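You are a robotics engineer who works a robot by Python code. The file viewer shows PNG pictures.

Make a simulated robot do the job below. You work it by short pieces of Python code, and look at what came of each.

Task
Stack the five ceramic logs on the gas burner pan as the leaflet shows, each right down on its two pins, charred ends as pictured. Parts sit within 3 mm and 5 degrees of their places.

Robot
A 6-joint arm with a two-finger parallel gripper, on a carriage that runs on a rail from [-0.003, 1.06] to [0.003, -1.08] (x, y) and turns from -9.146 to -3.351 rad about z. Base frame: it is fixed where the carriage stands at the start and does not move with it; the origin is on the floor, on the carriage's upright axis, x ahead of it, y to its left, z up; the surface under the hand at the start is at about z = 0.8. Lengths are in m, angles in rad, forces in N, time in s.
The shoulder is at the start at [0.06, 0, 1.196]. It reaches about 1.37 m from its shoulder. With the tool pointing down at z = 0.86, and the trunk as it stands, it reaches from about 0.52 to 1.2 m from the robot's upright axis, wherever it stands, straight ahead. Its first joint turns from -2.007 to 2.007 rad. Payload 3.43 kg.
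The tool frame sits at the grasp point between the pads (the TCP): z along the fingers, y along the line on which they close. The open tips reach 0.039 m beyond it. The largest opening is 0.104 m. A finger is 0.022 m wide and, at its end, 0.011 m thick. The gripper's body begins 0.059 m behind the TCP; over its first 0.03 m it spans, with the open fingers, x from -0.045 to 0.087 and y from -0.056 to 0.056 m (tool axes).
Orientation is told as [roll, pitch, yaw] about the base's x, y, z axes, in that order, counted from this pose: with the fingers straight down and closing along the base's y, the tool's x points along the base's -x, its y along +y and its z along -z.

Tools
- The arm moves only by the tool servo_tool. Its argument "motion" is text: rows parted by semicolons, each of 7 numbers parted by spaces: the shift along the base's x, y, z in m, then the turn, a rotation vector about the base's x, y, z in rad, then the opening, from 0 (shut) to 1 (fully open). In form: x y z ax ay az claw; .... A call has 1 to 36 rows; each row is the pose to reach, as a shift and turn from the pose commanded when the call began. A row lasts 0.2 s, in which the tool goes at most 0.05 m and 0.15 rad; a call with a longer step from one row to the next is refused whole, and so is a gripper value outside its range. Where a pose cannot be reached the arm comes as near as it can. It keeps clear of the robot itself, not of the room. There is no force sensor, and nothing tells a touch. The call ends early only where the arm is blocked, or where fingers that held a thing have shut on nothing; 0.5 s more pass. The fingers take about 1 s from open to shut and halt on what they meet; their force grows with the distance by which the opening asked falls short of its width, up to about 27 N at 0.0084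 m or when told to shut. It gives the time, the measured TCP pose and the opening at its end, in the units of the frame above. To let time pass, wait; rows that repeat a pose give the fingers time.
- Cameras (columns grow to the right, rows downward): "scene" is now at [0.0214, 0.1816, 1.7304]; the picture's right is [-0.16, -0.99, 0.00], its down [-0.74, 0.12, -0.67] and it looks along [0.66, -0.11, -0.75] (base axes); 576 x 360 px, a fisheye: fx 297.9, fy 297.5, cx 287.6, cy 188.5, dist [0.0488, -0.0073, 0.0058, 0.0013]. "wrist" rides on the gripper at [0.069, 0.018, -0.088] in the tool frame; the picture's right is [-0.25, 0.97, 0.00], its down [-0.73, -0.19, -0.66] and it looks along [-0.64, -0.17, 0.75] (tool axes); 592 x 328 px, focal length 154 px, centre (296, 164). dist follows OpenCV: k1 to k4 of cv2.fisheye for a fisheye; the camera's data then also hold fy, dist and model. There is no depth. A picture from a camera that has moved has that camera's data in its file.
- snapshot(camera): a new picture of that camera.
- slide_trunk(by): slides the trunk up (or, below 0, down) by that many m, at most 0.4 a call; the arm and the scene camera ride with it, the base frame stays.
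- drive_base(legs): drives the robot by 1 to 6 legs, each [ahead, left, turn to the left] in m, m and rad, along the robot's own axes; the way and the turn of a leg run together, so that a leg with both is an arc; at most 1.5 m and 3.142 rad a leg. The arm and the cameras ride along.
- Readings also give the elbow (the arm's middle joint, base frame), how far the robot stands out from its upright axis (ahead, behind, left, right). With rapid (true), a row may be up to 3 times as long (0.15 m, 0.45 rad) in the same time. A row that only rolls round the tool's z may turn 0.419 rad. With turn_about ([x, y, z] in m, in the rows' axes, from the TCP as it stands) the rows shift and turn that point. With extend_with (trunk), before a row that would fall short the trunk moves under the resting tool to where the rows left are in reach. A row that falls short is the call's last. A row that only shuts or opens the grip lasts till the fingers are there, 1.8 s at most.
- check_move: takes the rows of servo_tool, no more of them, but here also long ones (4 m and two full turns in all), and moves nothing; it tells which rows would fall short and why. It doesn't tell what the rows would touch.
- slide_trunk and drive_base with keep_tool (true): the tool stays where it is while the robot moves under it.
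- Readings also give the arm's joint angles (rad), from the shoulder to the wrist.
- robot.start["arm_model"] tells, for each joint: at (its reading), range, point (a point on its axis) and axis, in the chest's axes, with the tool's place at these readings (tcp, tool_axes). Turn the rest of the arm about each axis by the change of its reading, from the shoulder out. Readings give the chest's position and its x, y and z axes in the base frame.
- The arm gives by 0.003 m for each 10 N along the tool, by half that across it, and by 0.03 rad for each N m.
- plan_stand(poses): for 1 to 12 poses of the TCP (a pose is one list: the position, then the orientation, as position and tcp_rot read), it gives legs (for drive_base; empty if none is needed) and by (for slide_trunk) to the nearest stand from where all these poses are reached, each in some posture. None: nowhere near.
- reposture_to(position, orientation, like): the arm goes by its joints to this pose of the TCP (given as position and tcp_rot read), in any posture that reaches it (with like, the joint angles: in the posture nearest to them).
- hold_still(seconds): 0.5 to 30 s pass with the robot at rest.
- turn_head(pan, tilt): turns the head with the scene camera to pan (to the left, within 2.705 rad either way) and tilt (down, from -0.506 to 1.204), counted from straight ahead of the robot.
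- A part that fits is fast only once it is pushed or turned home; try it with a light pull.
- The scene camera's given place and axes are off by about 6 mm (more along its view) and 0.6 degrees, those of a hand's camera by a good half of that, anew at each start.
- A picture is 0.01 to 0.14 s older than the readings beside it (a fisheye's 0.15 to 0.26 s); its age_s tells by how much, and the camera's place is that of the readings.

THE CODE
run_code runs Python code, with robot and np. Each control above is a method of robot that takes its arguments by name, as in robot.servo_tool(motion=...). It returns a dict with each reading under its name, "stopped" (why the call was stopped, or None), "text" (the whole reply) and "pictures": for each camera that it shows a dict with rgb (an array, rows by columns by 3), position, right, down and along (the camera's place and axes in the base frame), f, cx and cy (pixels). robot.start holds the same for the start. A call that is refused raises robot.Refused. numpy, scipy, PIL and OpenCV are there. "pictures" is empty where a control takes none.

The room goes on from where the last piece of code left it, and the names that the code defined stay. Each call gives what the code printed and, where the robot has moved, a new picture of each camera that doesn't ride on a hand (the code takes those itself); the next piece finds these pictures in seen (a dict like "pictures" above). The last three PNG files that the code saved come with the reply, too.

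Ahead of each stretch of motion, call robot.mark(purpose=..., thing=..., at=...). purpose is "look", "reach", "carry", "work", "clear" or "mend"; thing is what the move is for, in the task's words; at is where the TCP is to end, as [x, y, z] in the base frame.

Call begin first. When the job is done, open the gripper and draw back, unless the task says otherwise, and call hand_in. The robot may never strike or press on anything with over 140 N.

Request:
begin()

```text
The code runs in /workdir/runs/start0.
time_s: 0.0
position: [0.3904, -0.0453, 1.3152]
tcp_rot: [-0.002, 0.006, -0.123]
finger_gap: 0.104
joint angles: [0.133, -0.007, 0.0, 2.56, -0.002, 0.593, -0.009]
elbow: [0.1001, -0.0032, 1.8835]
trunk travel left (down, up): [-0.811, 0.179]
robot x, y, heading: [0.0011, 0.0035, 0.003]
stands out: [0.457, 0.247, 1.29, 1.31]
chest position: [-0.0009, -0.0005, 1.1952]
chest axes: [[1.0, 0.0, 0.0], [0.0, 1.0, 0.0], [0.0, 0.0, 1.0]]
head pan, tilt: [-0.159, 0.843]
at 0 s; pictures: scene
```

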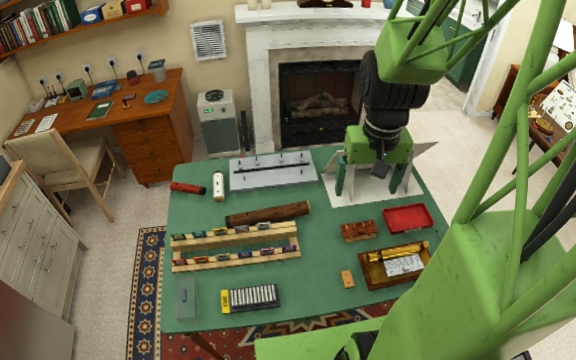

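```python
import numpy as np, cv2, json
from PIL import Image
print({k:v for k,v in robot.start.items() if k not in('pictures',)})
s=robot.snapshot(camera='scene'); w=robot.snapshot(camera='wrist')
def save(p,name,scale=2,crop=None):
    im=Image.fromarray(p['rgb'] if isinstance(p,dict) else p)
    if crop: im=im.crop(crop)
    im=im.resize((int(im.width*scale),int(im.height*scale)),Image.LANCZOS); im.save(name)
S0=s['pictures']['scene']; W0=w['pictures']['wrist']
print({k:v for k,v in S0.items() if k!='rgb'});print({k:v for k,v in W0.items() if k!='rgb'})
save(S0,'s0.png',5,(150,120,460,340)); save(W0,'w0.png',2.5)
```

```text
{'stopped': None, 'text': 'time_s: 0.0\nposition: [0.3904, -0.0453, 1.3152]\ntcp_rot: [-0.002, 0.006, -0.123]\nfinger_gap: 0.104\njoint angles: [0.133, -0.007, 0.0, 2.56, -0.002, 0.593, -0.009]\nelbow: [0.1001, -0.0032, 1.8835]\ntrunk travel left (down, up): [-0.811, 0.179]\nrobot x, y, heading: [0.0011, 0.0035, 0.003]\nstands out: [0.457, 0.247, 1.29, 1.31]\nchest position: [-0.0009, -0.0005, 1.1952]\nchest axes: [[1.0, 0.0, 0.0], [0.0, 1.0, 0.0], [0.0, 0.0, 1.0]]\nhead pan, tilt: [-0.159, 0.843]', 'time_s': 0.0, 'position': [0.3904, -0.0453, 1.3152], 'tcp_rot': [-0.002, 0.006, -0.123], 'finger_gap': 0.104, 'joint angles': [0.133, -0.007, 0.0, 2.56, -0.002, 0.593, -0.009], 'elbow': [0.1001, -0.0032, 1.8835], 'trunk travel left (down, up)': [-0.811, 0.179], 'robot x, y, heading': [0.0011, 0.0035, 0.003], 'stands out': [0.457, 0.247, 1.29, 1.31], 'chest position': [-0.0009, -0.0005, 1.1952], 'chest axes': [[1.0, 0.0, 0.0], [0.0, 1.0, 0.0], [0.0, 0.0, 1.0]], 'head pan, tilt': [-0.159, 0.843], 'arm_model': {'at': [0.1323, -0.00716, 0.0, 2.56005, -0.00244, 0.59341, -0.00785], 'range': [[-1.95477, 1.95477], [-0.31416, 2.70526], [0.0, 0.0], [0.03491, 2.56563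], [-2.86234, 2.86234], [-2.00713, 2.00713], [-3.00197, 3.00197]], 'point': [[0.06, 0.0, -0.1], [0.06, 0.0, 0.0], [0.0585, 0.0002, 0.207], [0.1011, -0.0055, 0.6903], [0.2204, -0.0213, 0.5937], [0.3926, -0.0442, 0.3335], [0.3923, -0.0443, 0.2635]], 'axis': [[0.0, 0.0, -1.0], [0.1319, 0.9913, 0.0], [0.0, 0.0, 0.0], [0.1319, 0.9913, 0.0], [0.5504, -0.0732, -0.8317], [0.1298, 0.9915, -0.0014], [-0.0049, -0.0007, -1.0]], 'slides': [False, False, False, False, False, False, False], 'tcp': [0.3915, -0.0444, 0.119], 'tool_axes': [[-0.9925, 0.122, 0.0047], [0.122, 0.9925, -0.0013], [-0.0049, -0.0007, -1.0]]}}
{'position': array([0.0214, 0.1816, 1.7304]), 'right': array([-0.1583, -0.9874,  0.    ]), 'down': array([-0.7371,  0.1181, -0.6653]), 'along': array([ 0.6569, -0.1053, -0.7466]), 'f': 297.9, 'cx': 287.6, 'cy': 188.5, 'fy': 297.5, 'dist': array([ 0.0488, -0.0073,  0.0058,  0.0013]), 'model': 'fisheye', 'age_s': 0.253}
{'position': array([ 0.3259, -0.0193,  1.403 ]), 'right': array([ 0.37  ,  0.929 , -0.0029]), 'down': array([ 0.7038, -0.2783,  0.6536]), 'along': array([ 0.6065, -0.2439, -0.7568]), 'f': 153.9, 'cx': 296.0, 'cy': 164.0, 'age_s': 0.113}
at 0 s; pictures: s0.png, w0.png
```

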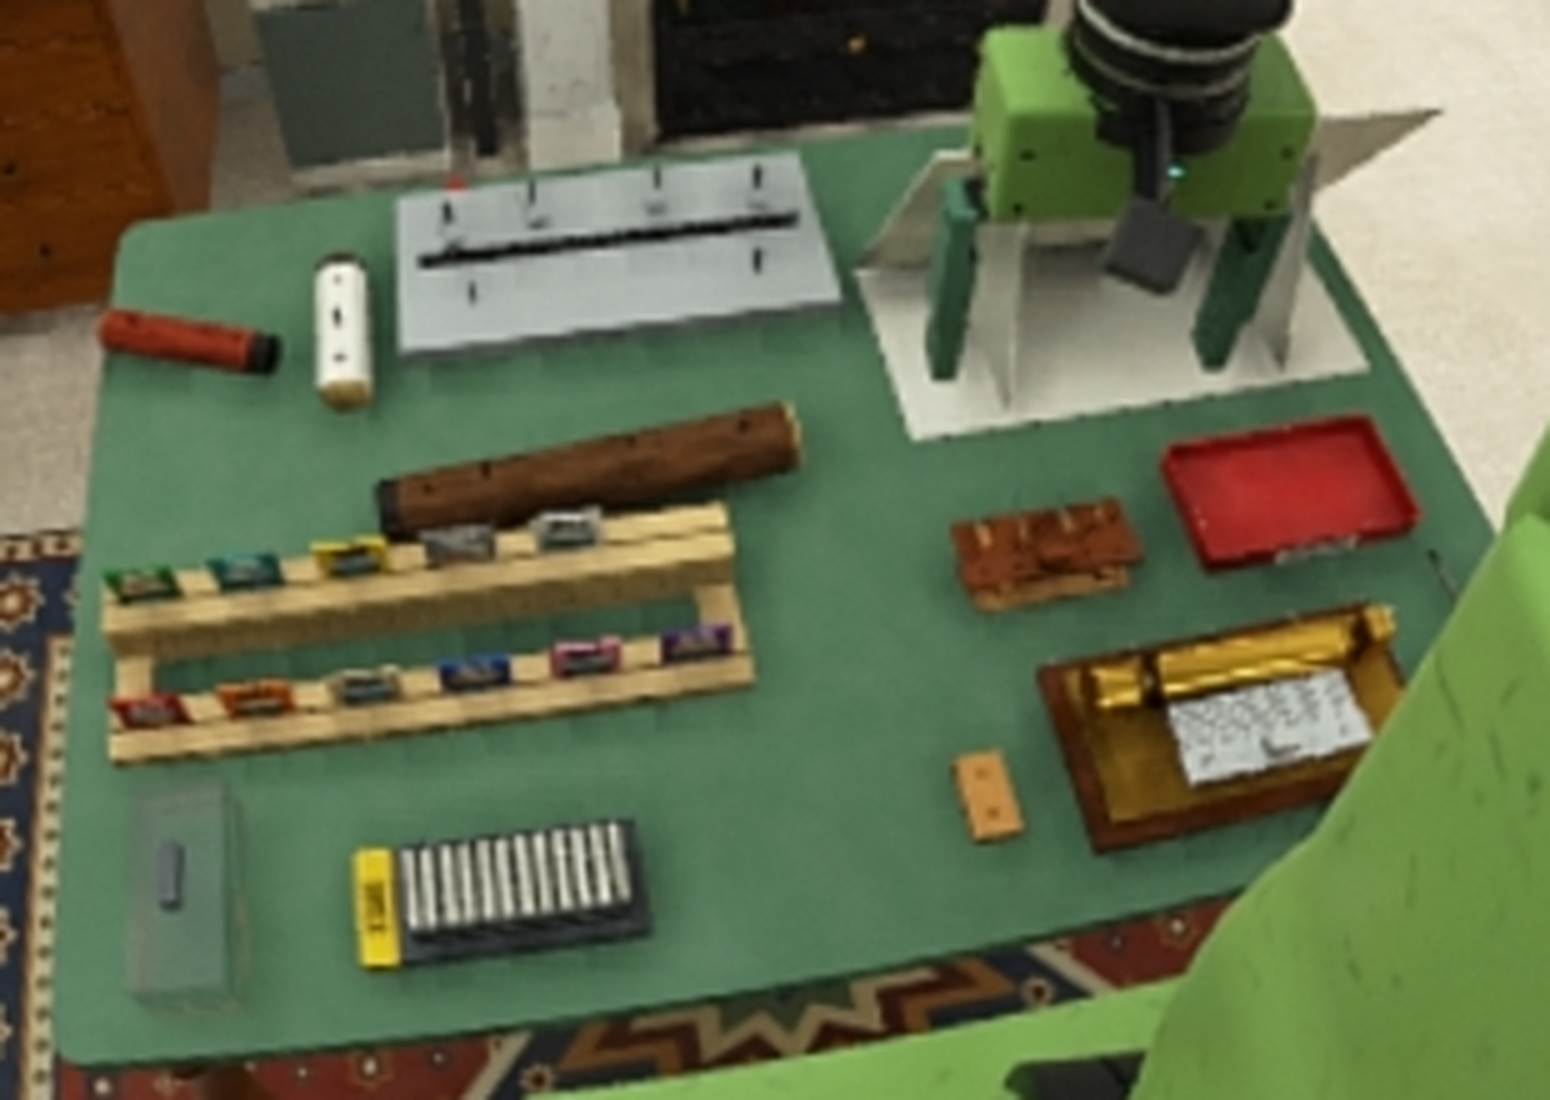

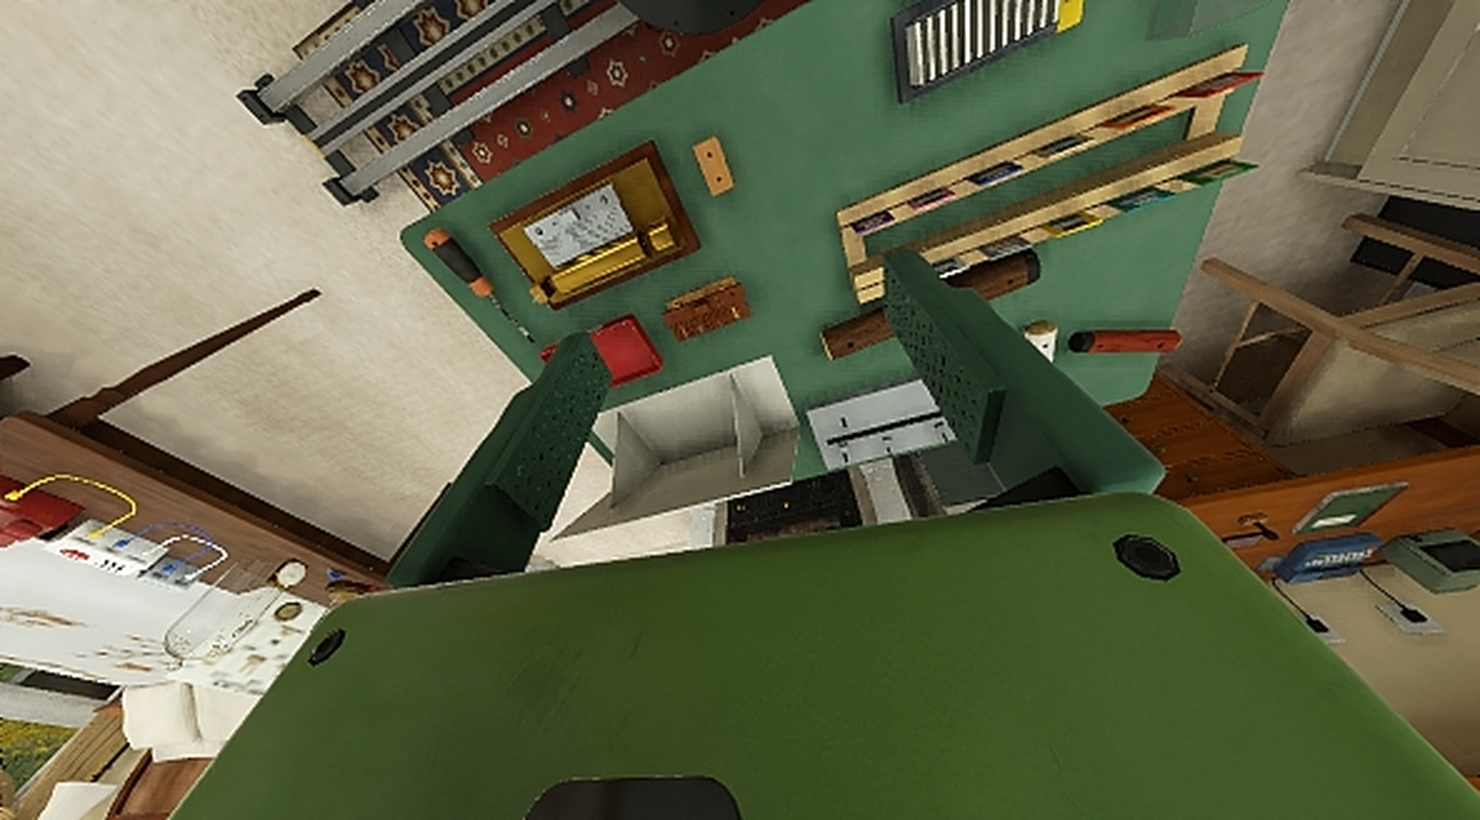

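```python
save(S0,'s0.png',3); 
save(W0['rgb'][::-1,::-1],'w0.png',5,(100,80,420,260))
```

```text
at 0 s; pictures: s0.png, w0.png
```

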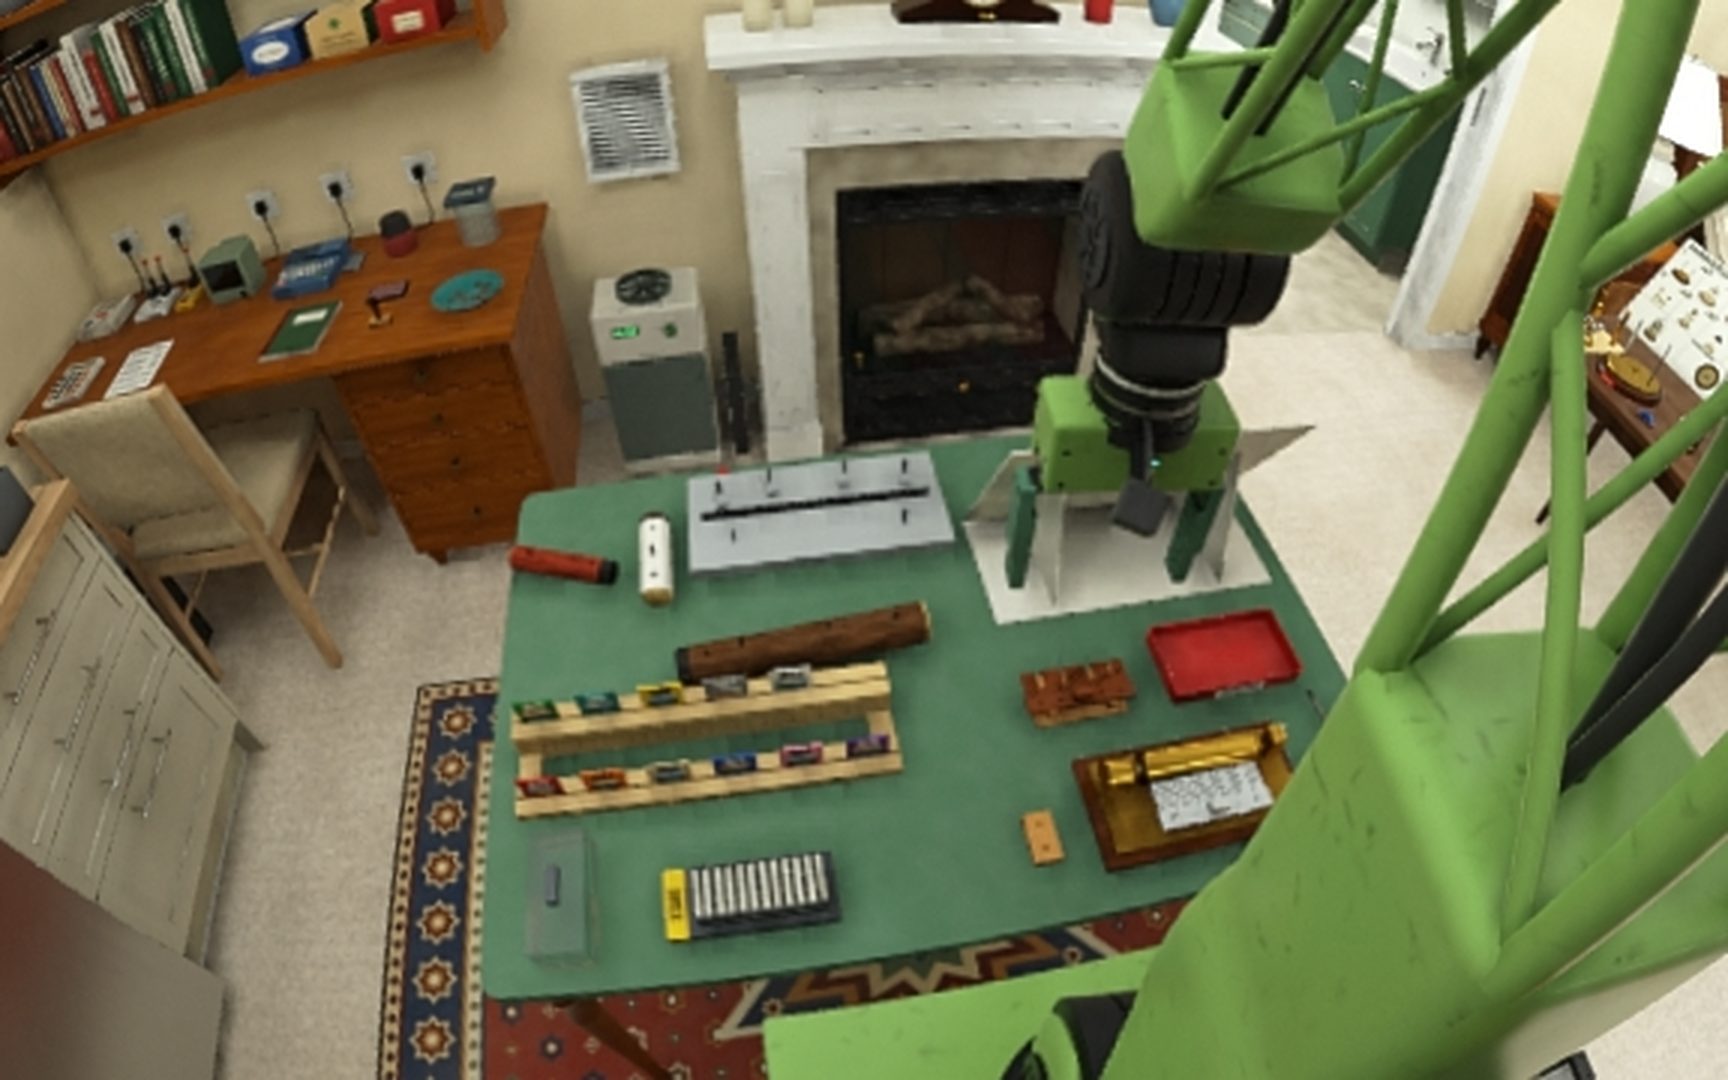

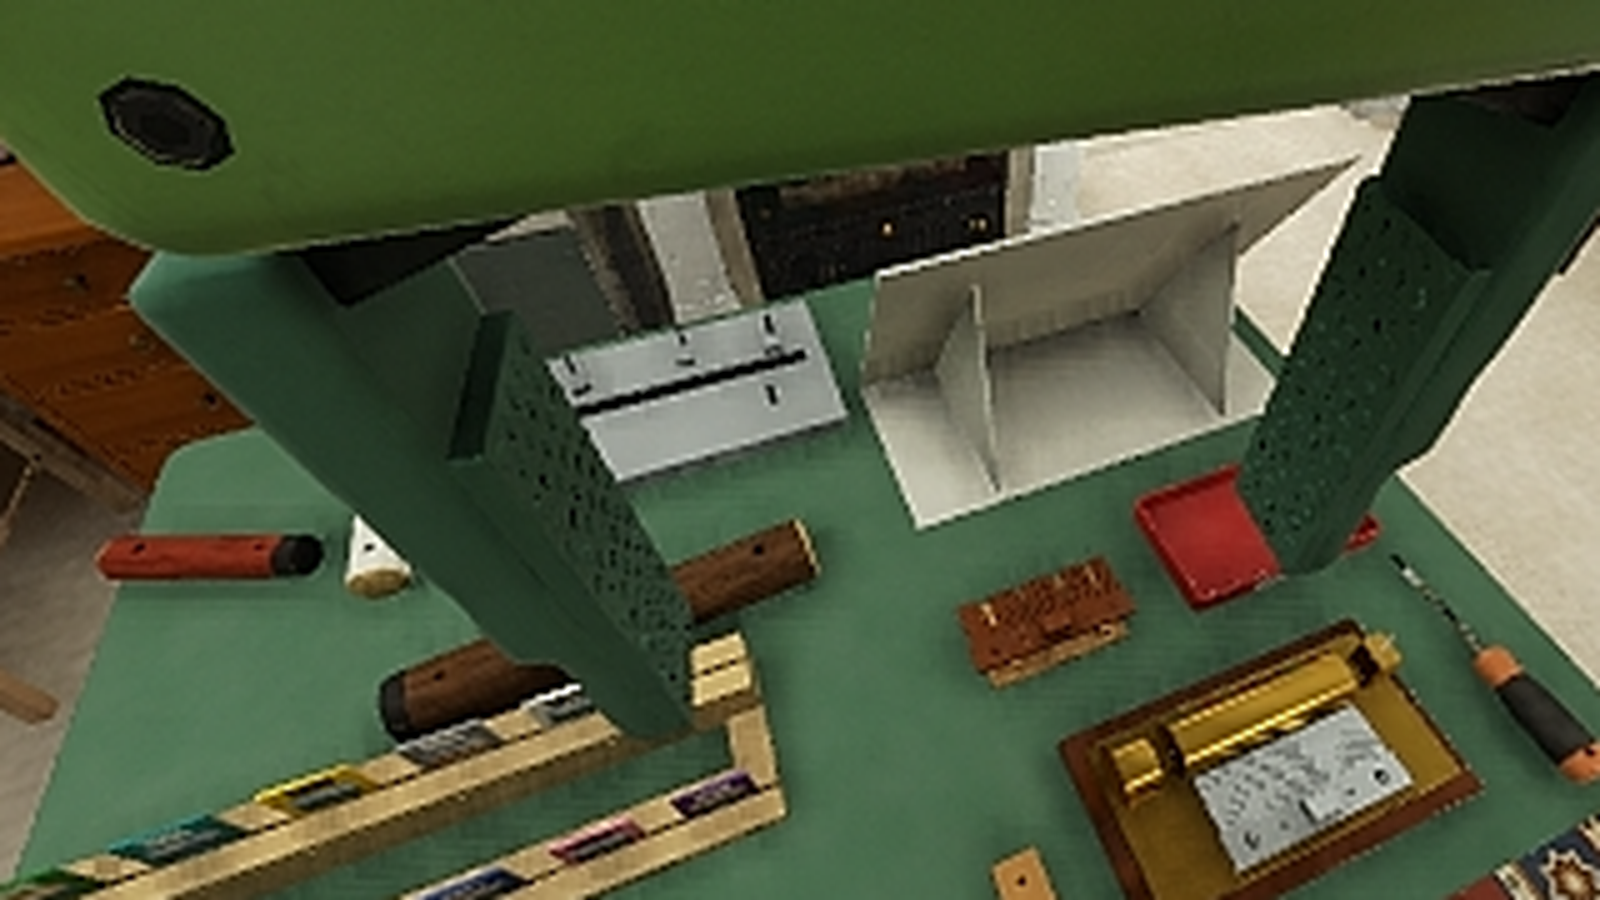

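```python
from scipy.spatial.transform import Rotation as Rot
def camR(p): return np.array([p['right'],p['down'],p['along']]).T
def ray(p,u,v):
    if p.get('model')=='fisheye':
        K=np.array([[p['f'],0,p['cx']],[0,p['fy'],p['cy']],[0,0,1.]])
        x,y=cv2.fisheye.undistortPoints(np.array([[[u,v]]],float),K,np.array(p['dist'],float)).ravel()
    else: x,y=(u-p['cx'])/p['f'],(v-p['cy'])/p['f']
    d=camR(p)@np.array([x,y,1.]); return d/np.linalg.norm(d)
def proj(p,P):
    P=np.atleast_2d(np.array(P,float)); c=(P-p['position'])@camR(p)
    if p.get('model')=='fisheye':
        r=np.hypot(c[:,0],c[:,1]); th=np.arctan2(r,c[:,2]); k=p['dist']
        td=th*(1+k[0]*th**2+k[1]*th**4+k[2]*th**6+k[3]*th**8)
        return np.c_[p['cx']+p['f']*td*c[:,0]/r,p['cy']+p['fy']*td*c[:,1]/r]
    return np.c_[p['cx']+p['f']*c[:,0]/c[:,2],p['cy']+p['f']*c[:,1]/c[:,2]]
def onz(p,u,v,z):
    d=ray(p,u,v); return p['position']+d*(z-p['position'][2])/d[2]
def tri(obs):
    A=np.zeros((3,3));b=np.zeros(3)
    for p,u,v in obs:
        d=ray(p,u,v);M=np.eye(3)-np.outer(d,d);A+=M;b+=M@p['position']
    X=np.linalg.solve(A,b)
    return X,[np.round(proj(p,X)[0]-(u,v),2) for p,u,v in obs]
np.set_printoptions(precision=4,suppress=True)
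def c(u,v): return (150+u/5-.5,120+v/5-.5)
for n,(u,v,z) in dict(panFL=(398,200,.81),panFR=(800,152,.81),panNR=(840,300,.81),panNL=(400,355,.81),standNL=(912,438,.8),standNR=(1368,368,.8),standFL=(858,272,.8),tableFL=(125,228,.8),tableNL=(55,1060,.8),tabF=(900,135,.8),tabR=(1490,530,.8),tabR2=(1320,240,.8),brownL=(380,510,.825),brownR=(800,435,.825),whiteN=(345,395,.82),whiteF=(340,262,.82),redL=(100,328,.815),redR=(278,355,.815),rackFR=(725,505,.85),rackFL=(103,590,.85),rackNR=(753,680,.8)).items():
    print(n,onz(S0,*c(u,v),z))
def cw(u,v): return (591-(100+u/5-.5),327-(80+v/5-.5))
print(tri([(S0,*c(1443,111)),(W0,*cw(1360,157))]))
print(tri([(S0,*c(935,153)),(W0,*cw(877,273))]))
print(tri([(S0,*c(912,438)),(W0,*cw(920,527))]))
print(tri([(S0,*c(840,300)),(W0,*cw(847,413))]))
print(tri([(S0,*c(800,152)),(W0,*cw(804,302))]))
print(tri([(S0,*c(725,505)),(W0,*cw(740,633))]))
```

```text
panFL [1.0505 0.2892 0.81  ]
panFR [ 1.0558 -0.0887  0.81  ]
panNR [ 0.8619 -0.0823  0.81  ]
panNL [0.8585 0.2921 0.81  ]
standNL [ 0.7137 -0.1084  0.8   ]
standNR [ 0.7193 -0.5319  0.8   ]
standFL [ 0.9017 -0.1086  0.8   ]
tableFL [1.0707 0.5538 0.8   ]
tableNL [0.2988 0.5488 0.8   ]
tabF [ 1.0775 -0.1934  0.8   ]
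tabR [ 0.5361 -0.5632  0.8   ]
tabR2 [ 0.8773 -0.5588  0.8   ]
brownL [0.6907 0.3107 0.825 ]
brownR [ 0.7123 -0.015   0.825 ]
whiteN [0.8131 0.3371 0.82  ]
whiteF [0.9675 0.3412 0.82  ]
redL [0.9279 0.5574 0.815 ]
redR [0.8704 0.395  0.815 ]
rackFR [0.6385 0.0573 0.85  ]
rackFL [0.6286 0.5148 0.85  ]
rackNR [0.52  0.057 0.8  ]
(array([ 0.7263, -0.4992,  1.0843]), [array([0.4 , 1.06]), array([0.52, 0.93])])
(array([ 0.8096, -0.1271,  1.0141]), [array([-0.1 ,  0.25]), array([-0.05,  0.23])])
(array([ 0.7167, -0.1141,  0.789 ]), [array([0.87, 0.96]), array([0.87, 0.69])])
(array([ 0.8931, -0.0929,  0.772 ]), [array([0.11, 0.58]), array([0.17, 0.44])])
(array([ 1.0678, -0.0913,  0.7936]), [array([-0.18,  0.93]), array([-0.01,  0.75])])
(array([0.6434, 0.0546, 0.8382]), [array([0.44, 0.72]), array([0.52, 0.59])])
at 0 s; pictures: none, as the robot has not moved
```

```python
from scipy.spatial.transform import Slerp
from scipy.interpolate import CubicSpline, PchipInterpolator
R0=np.diag([-1.,1,-1])
def Rtool(rpy): return Rot.from_euler('xyz',rpy).as_matrix()@R0
def rpy(R): return Rot.from_matrix(R@R0.T).as_euler('xyz')
Rs=Rtool(robot.start['tcp_rot']); ps=np.array(robot.start['position'])
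camT=Rs.T@(W0['position']-ps); camRt=Rs.T@camR(W0); print(camT,camRt)
def vcam(p,R):
    M=R@camRt; return dict(position=p+R@camT,right=M[:,0],down=M[:,1],along=M[:,2],f=153.9,cx=296.,cy=164.)
cmd=dict(p=ps.copy(),R=Rs.copy(),g=1.0)
def plan(wps,v=0.045,w=0.14,blend=0.05,acc=3):
    # wps: list of (p,R,g); rounded corners, eased ends
    P=[cmd['p']]+[np.array(a[0],float) for a in wps]; RR=[cmd['R']]+[a[1] for a in wps]; G=[cmd['g']]+[a[2] for a in wps]
    T=[0]
    for i in range(1,len(P)):
        T.append(T[-1]+max(np.linalg.norm(P[i]-P[i-1])/v,Rot.from_matrix(RR[i]@RR[i-1].T).magnitude()/w,1e-3))
    T=np.array(T);P=np.array(P); sl=Slerp(T,Rot.from_matrix(RR))
    def pos(t):
        lin=lambda t:np.array([np.interp(t,T,P[:,k]) for k in range(3)])
        for i in range(1,len(T)-1):
            h=min(blend/v,(T[i]-T[i-1])/2,(T[i+1]-T[i])/2)
            if abs(t-T[i])<h:
                s=(t-T[i]+h)/(2*h); return (1-s)**2*lin(T[i]-h)+2*s*(1-s)*P[i]+s*s*lin(T[i]+h)
        return lin(t)
    n=1
    while True:
        sp=np.array([min(1,(i+1)/acc,(n-i)/acc) for i in range(n)])
        if sp.sum()>=T[-1]: break
        n+=1
    ts=np.minimum(np.cumsum(sp)/sp.sum()*T[-1],T[-1])
    return [(pos(t),sl(t).as_matrix(),float(np.interp(t,T,G))) for t in ts]
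def rows(poses):
    return '; '.join(' '.join('%.5f'%x for x in (*(p-cmd['p']),*Rot.from_matrix(R@cmd['R'].T).as_rotvec(),g)) for p,R,g in poses)
LOG=[]
def run(poses,**k):
    global last
    r=robot.servo_tool(motion=rows(poses),**k); last=r
    cmd['p'],cmd['R'],cmd['g']=poses[-1][0].copy(),poses[-1][1].copy(),poses[-1][2]
    e=np.array(r['position'])-cmd['p']; er=Rot.from_matrix(Rtool(r['tcp_rot'])@cmd['R'].T).as_rotvec()
    print('t',r['time_s'],'rows',len(poses),'stopped',r['stopped'],'pos',r['position'],'rot',r['tcp_rot'],'gap',r['finger_gap'],'err',e,er,'chest',r.get('chest position'))
    LOG.append((dict(cmd),{k:v for k,v in r.items() if k!='pictures'}))
    return r
PICS={}
def snap(name,cam='wrist'):
    r=robot.snapshot(camera=cam); p=r['pictures'][cam]; p['read']={k:v for k,v in r.items() if k!='pictures'}; p['cmd']=dict(cmd); PICS[name]=p; return p
W0['read']={k:v for k,v in w.items() if k!='pictures'}; W0['cmd']=dict(cmd); PICS['w0']=W0; print(W0['read'])
def Ryaw(y,tilt=0,roll=0): return Rot.from_rotvec([roll,tilt,0]).as_matrix()@Rtool([0,0,y])
R1=Ryaw(-2.88,np.radians(30)); C=np.array([1.01,-0.32,1.07]); p1=C-R1@camT; print(p1,R1[:,2],rpy(R1))
L=np.array([[.9,-.108,.8],[.9,-.532,.8],[.755,-.532,1.055],[.755,-.108,1.055]])
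im=W0['rgb'].copy(); cv2.polylines(im,[proj(vcam(p1,R1),L).astype(np.int32)],True,(255,0,0),1); save(im,'sim.png',2)
poses=plan([((0.80,-0.25,1.24),Ryaw(-2.0,0.1),1),(p1,R1,1)],blend=0.2)
print(len(poses)); print(robot.check_move(motion=rows(poses))['text'])
for p,R,g in poses: print(p,p+R[:,2]*.039)
```

```text
[ 0.0677  0.0177 -0.0874] [[-0.2532 -0.7287 -0.6364]
 [ 0.9674 -0.1912 -0.1661]
 [-0.0006 -0.6576  0.7533]]
{'stopped': None, 'text': 'taken', 'taken': ''}
[ 0.9057 -0.3204  1.0293] [-0.5    0.    -0.866] [-0.1482 -0.5041 -2.8418]
23
every row is in reach
[ 0.4003 -0.0502  1.3134] [ 0.4    -0.0504  1.2744]
[ 0.42   -0.0601  1.3098] [ 0.4195 -0.0604  1.2708]
[ 0.4496 -0.0749  1.3043] [ 0.4489 -0.0754  1.2653]
[ 0.4791 -0.0897  1.2989] [ 0.4782 -0.0903  1.2599]
[ 0.5087 -0.1044  1.2935] [ 0.5075 -0.1052  1.2545]
[ 0.5383 -0.1192  1.288 ] [ 0.5368 -0.1201  1.2491]
[ 0.5679 -0.134   1.2826] [ 0.5661 -0.1349  1.2437]
[ 0.5975 -0.1488  1.2772] [ 0.5954 -0.1497  1.2383]
[ 0.6271 -0.1636  1.2718] [ 0.6246 -0.1645  1.2328]
[ 0.6566 -0.1784  1.2663] [ 0.6539 -0.1792  1.2274]
[ 0.6862 -0.1931  1.2609] [ 0.6832 -0.1939  1.222 ]
[ 0.7153 -0.2077  1.2546] [ 0.712  -0.2083  1.2157]
[ 0.7423 -0.2217  1.245 ] [ 0.7388 -0.2221  1.2062]
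[ 0.7672 -0.2349  1.2321] [ 0.7635 -0.2351  1.1933]
[ 0.7901 -0.2475  1.2158] [ 0.7859 -0.2476  1.177 ]
[ 0.811  -0.2593  1.1962] [ 0.8045 -0.2603  1.1577]
[ 0.8297 -0.2705  1.1732] [ 0.821  -0.2721  1.1352]
[ 0.8464 -0.281   1.1468] [ 0.8354 -0.2828  1.1094]
[ 0.8614 -0.2909  1.1176] [ 0.8481 -0.2927  1.081 ]
[ 0.8761 -0.3007  1.0882] [ 0.8607 -0.3022  1.0524]
[ 0.8909 -0.3106  1.0587] [ 0.8733 -0.3114  1.0239]
[ 0.9007 -0.3171  1.0391] [ 0.8819 -0.3174  1.005 ]
[ 0.9057 -0.3204  1.0293] [ 0.8862 -0.3204  0.9955]
at 0 s; pictures: scene, sim.png
```

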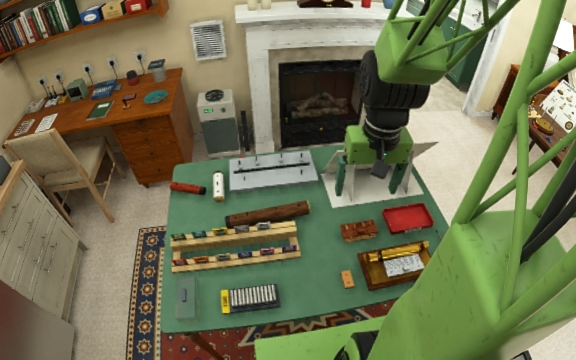

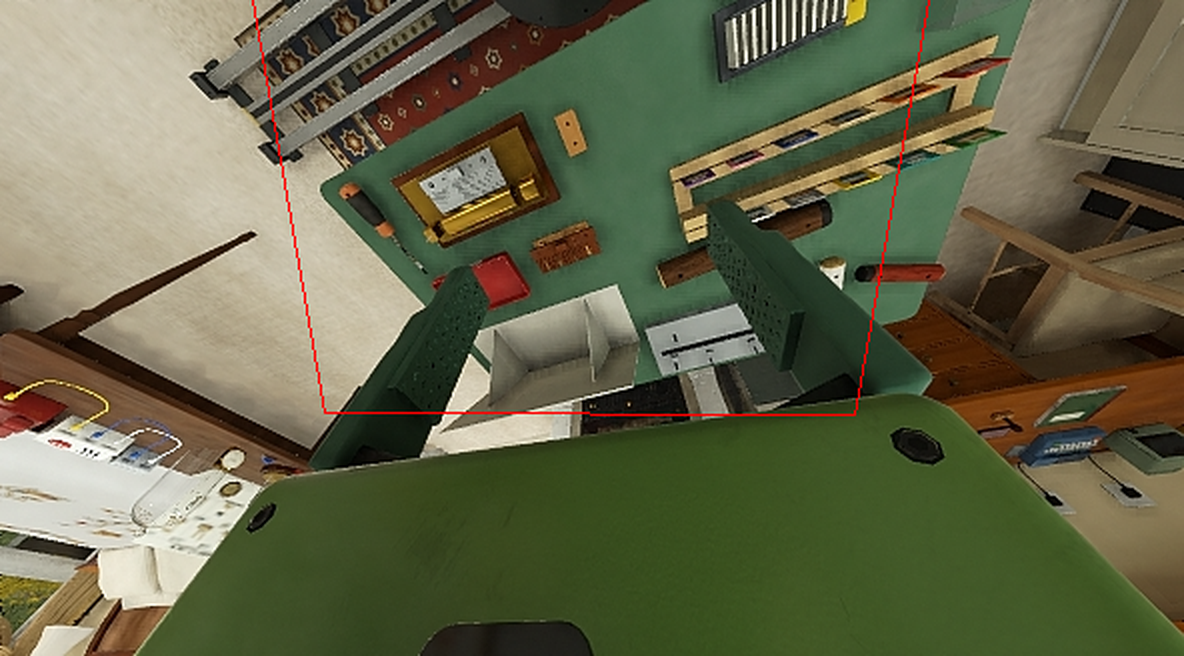

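```python
R1=Ryaw(-2.88,np.radians(26)); C=np.array([1.035,-0.32,1.10]); p1=C-R1@camT; print(p1, proj(vcam(p1,R1),L))
poses=plan([((0.83,-0.26,1.25),Ryaw(-2.0,0.1),1),(p1,R1,1)],blend=0.2)
print(robot.check_move(motion=rows(poses))['text'])
robot.mark(purpose='look',thing='leaflet',at=list(p1))
r=run(poses); print(r['text'])
p=snap('leaf1'); save(p['rgb'][::-1,::-1],'w.png',3); save(p['rgb'][::-1,::-1],'w2.png',5,(130,110,460,328))
```

```text
[ 0.9338 -0.3204  1.0521] [[160.0648  20.0005]
 [430.8006  22.0565]
 [413.2925 201.9909]
 [176.42   201.3294]]
every row is in reach
t 5.2 rows 23 stopped None pos [0.9343, -0.3201, 1.052] rot [-0.124, -0.436, -2.847] gap 0.104 err [ 0.0005  0.0003 -0.0001] [-0.0009 -0.0016  0.0057] chest [-0.0011, -0.0004, 1.1953]
time_s: 5.2
position: [0.9343, -0.3201, 1.052]
tcp_rot: [-0.124, -0.436, -2.847]
finger_gap: 0.104
joint angles: [0.318, 1.066, 0.0, 1.161, -0.143, 1.349, 2.62]
elbow: [0.6562, -0.1973, 1.488]
joints allow a turn about the tool's z of: [0.349, -5.585]
trunk travel left (down, up): [-0.811, 0.179]
robot x, y, heading: [0.0011, 0.0035, 0.003]
stands out: [1.095, 0.247, 1.29, 1.31]
chest position: [-0.0011, -0.0004, 1.1953]
chest axes: [[1.0, 0.0, 0.0002], [0.0, 1.0, 0.0], [-0.0002, 0.0, 1.0]]
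head pan, tilt: [-0.159, 0.843]
at 5 s; pictures: scene, w.png, w2.png
```

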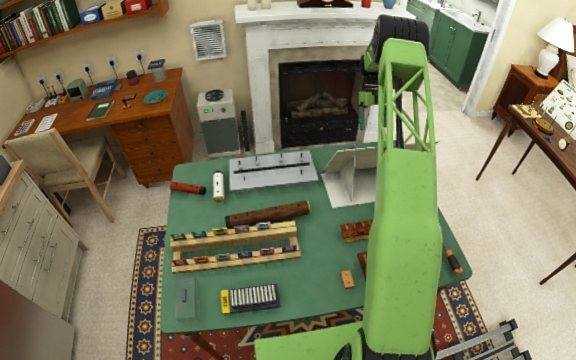

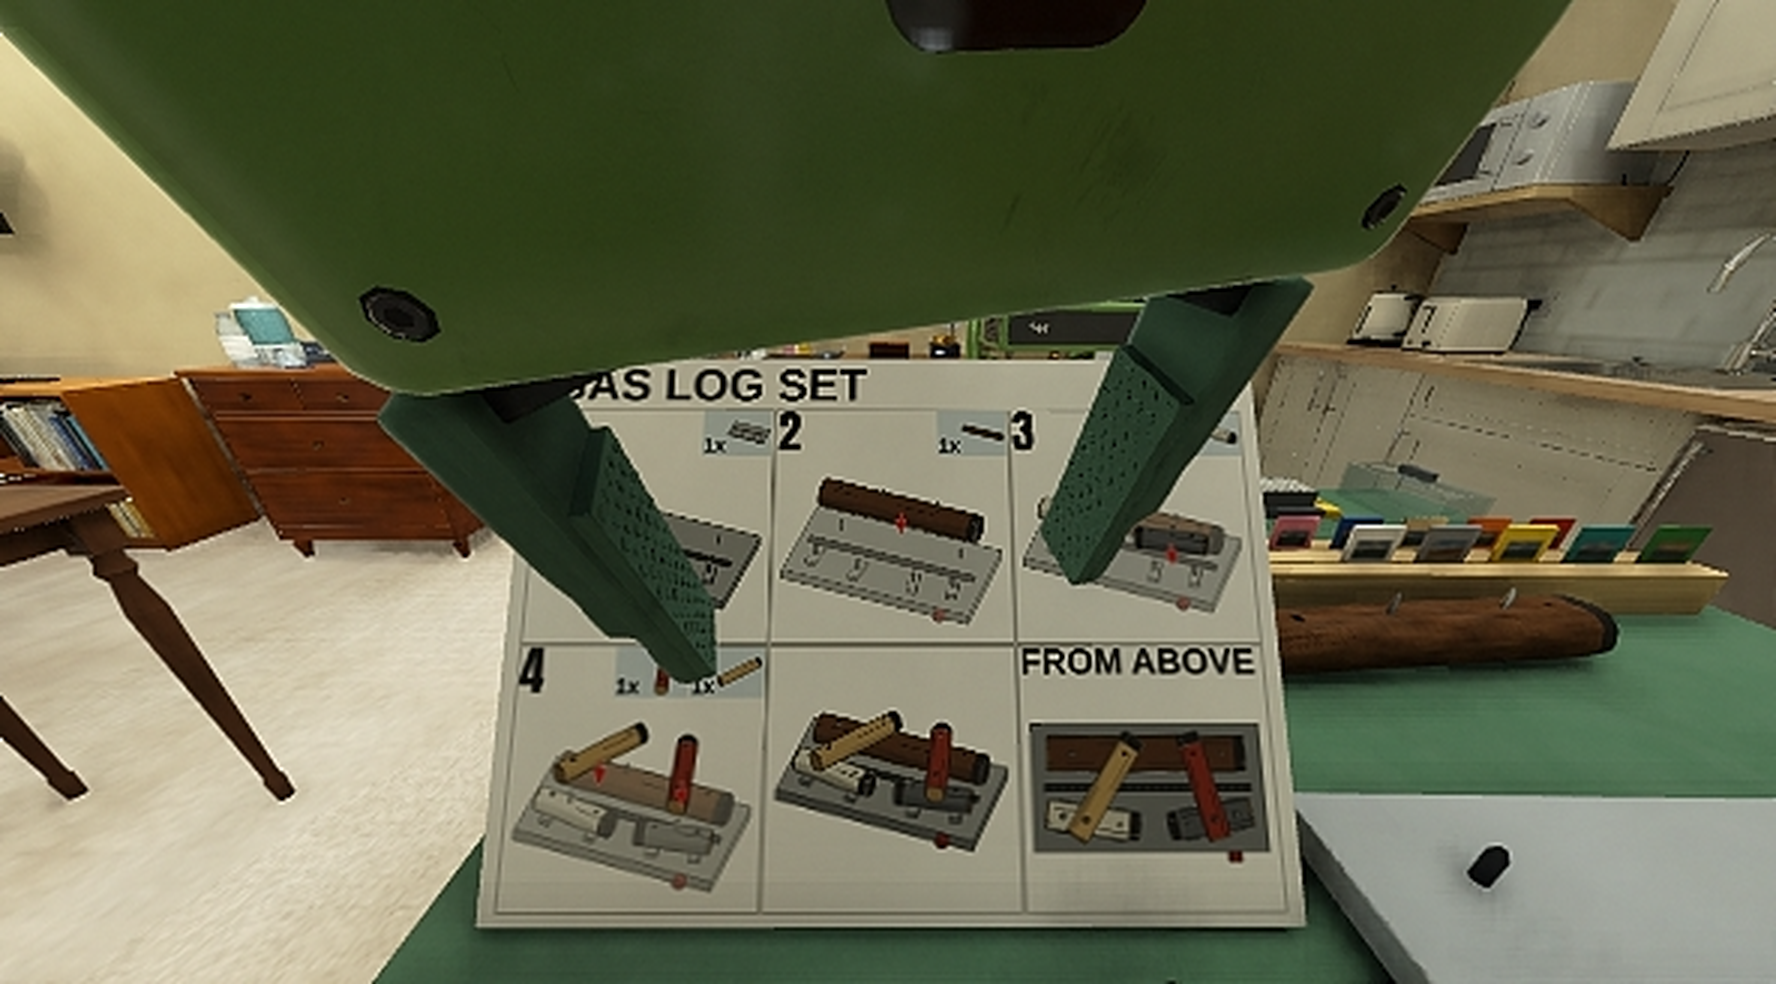

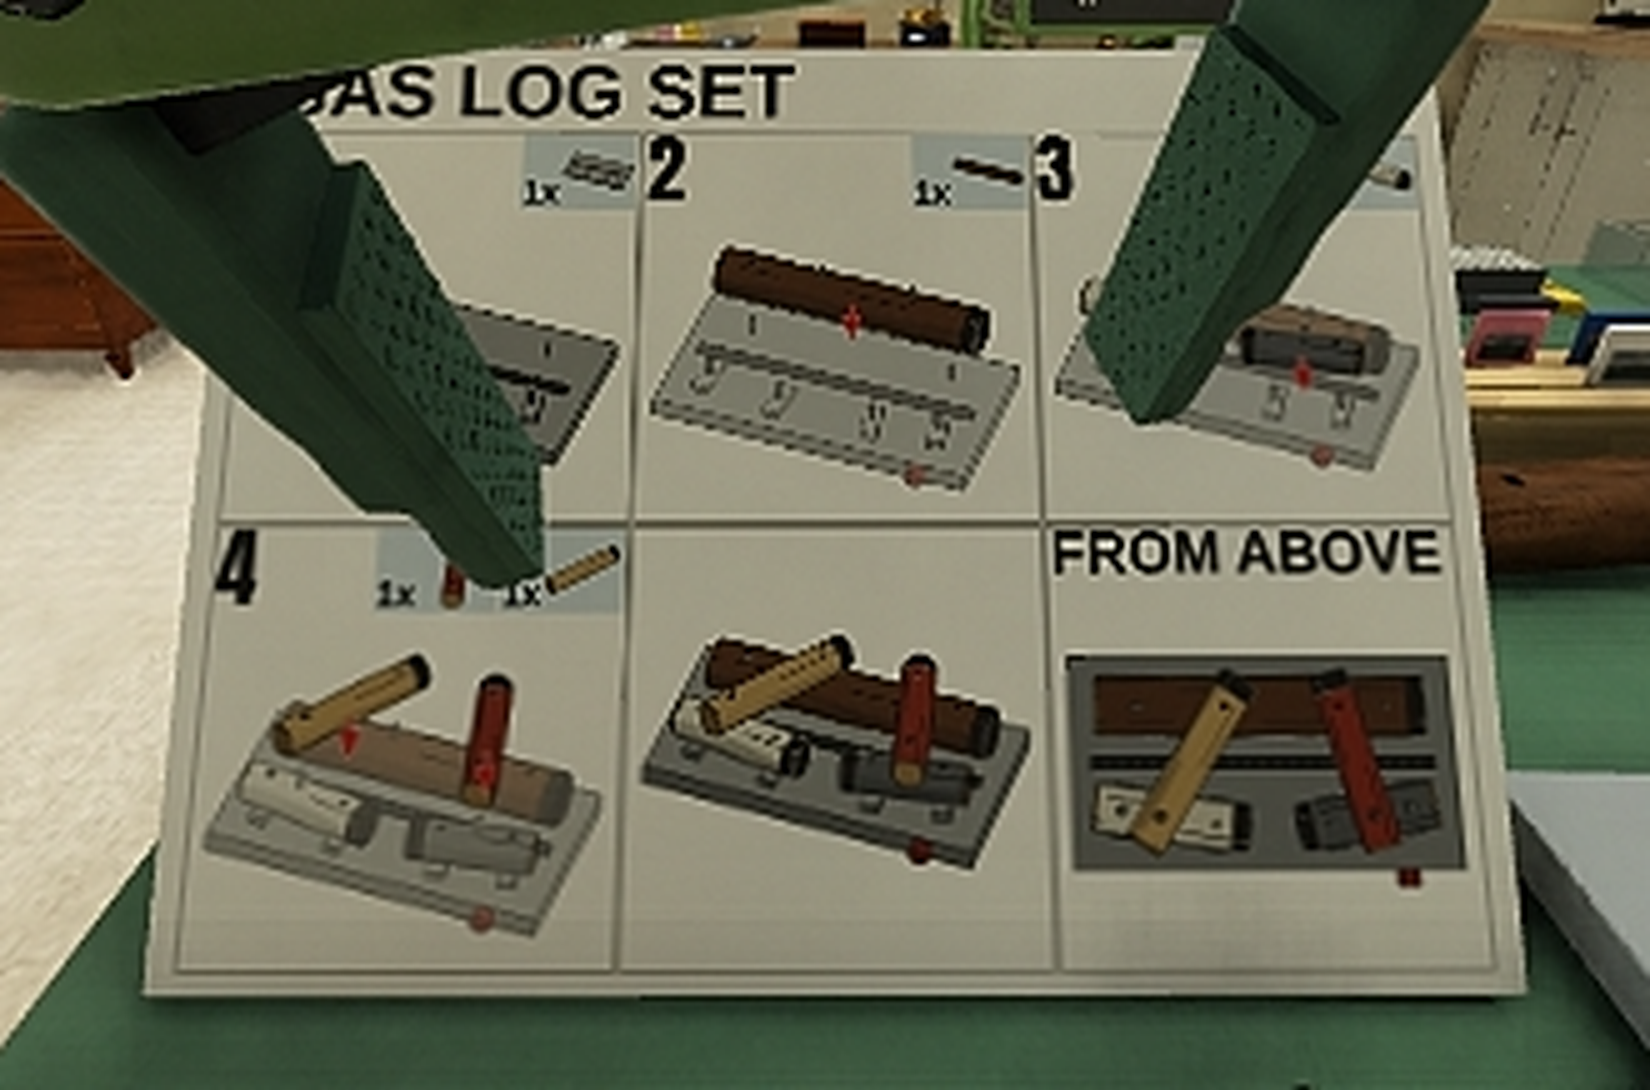

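```python
def snapavg(name,cam='wrist',n=4):
    ps_=[robot.snapshot(camera=cam)['pictures'][cam] for i in range(n)]
    p=dict(ps_[0]); p['rgb']=np.mean([q['rgb'].astype(float) for q in ps_],0).round().astype(np.uint8)
    p['read']={k:v for k,v in last.items() if k!='pictures'}; p['cmd']=dict(cmd); PICS[name]=p
    p['noise']=np.std([q['rgb'].astype(float) for q in ps_],0).mean()
    return p
p=snapavg('leaf1'); print(p['noise'], {k:v for k,v in p.items() if k not in('rgb','read','cmd')})
def gam(a,g=0.6): return (255*(a/255.)**g).astype(np.uint8)
save(gam(p['rgb'][::-1,::-1]),'w2.png',10,(255,228,430,295))
save(gam(p['rgb'][::-1,::-1]),'w3.png',10,(255,135,430,215))
S1=snapavg('s1','scene'); save(gam(S1['rgb'],.8),'s.png',10,(165,140,330,240))
```

```text
4.994878438265614 {'position': array([ 1.0364, -0.3188,  1.0991]), 'right': array([ 0.0083, -1.    , -0.0018]), 'down': array([-0.3892, -0.0048,  0.9212]), 'along': array([-0.9211, -0.0069, -0.3892]), 'f': 153.9, 'cx': 296.0, 'cy': 164.0, 'age_s': 0.093, 'noise': np.float64(4.994878438265614)}
at 5 s; pictures: w2.png, w3.png, s.png
```

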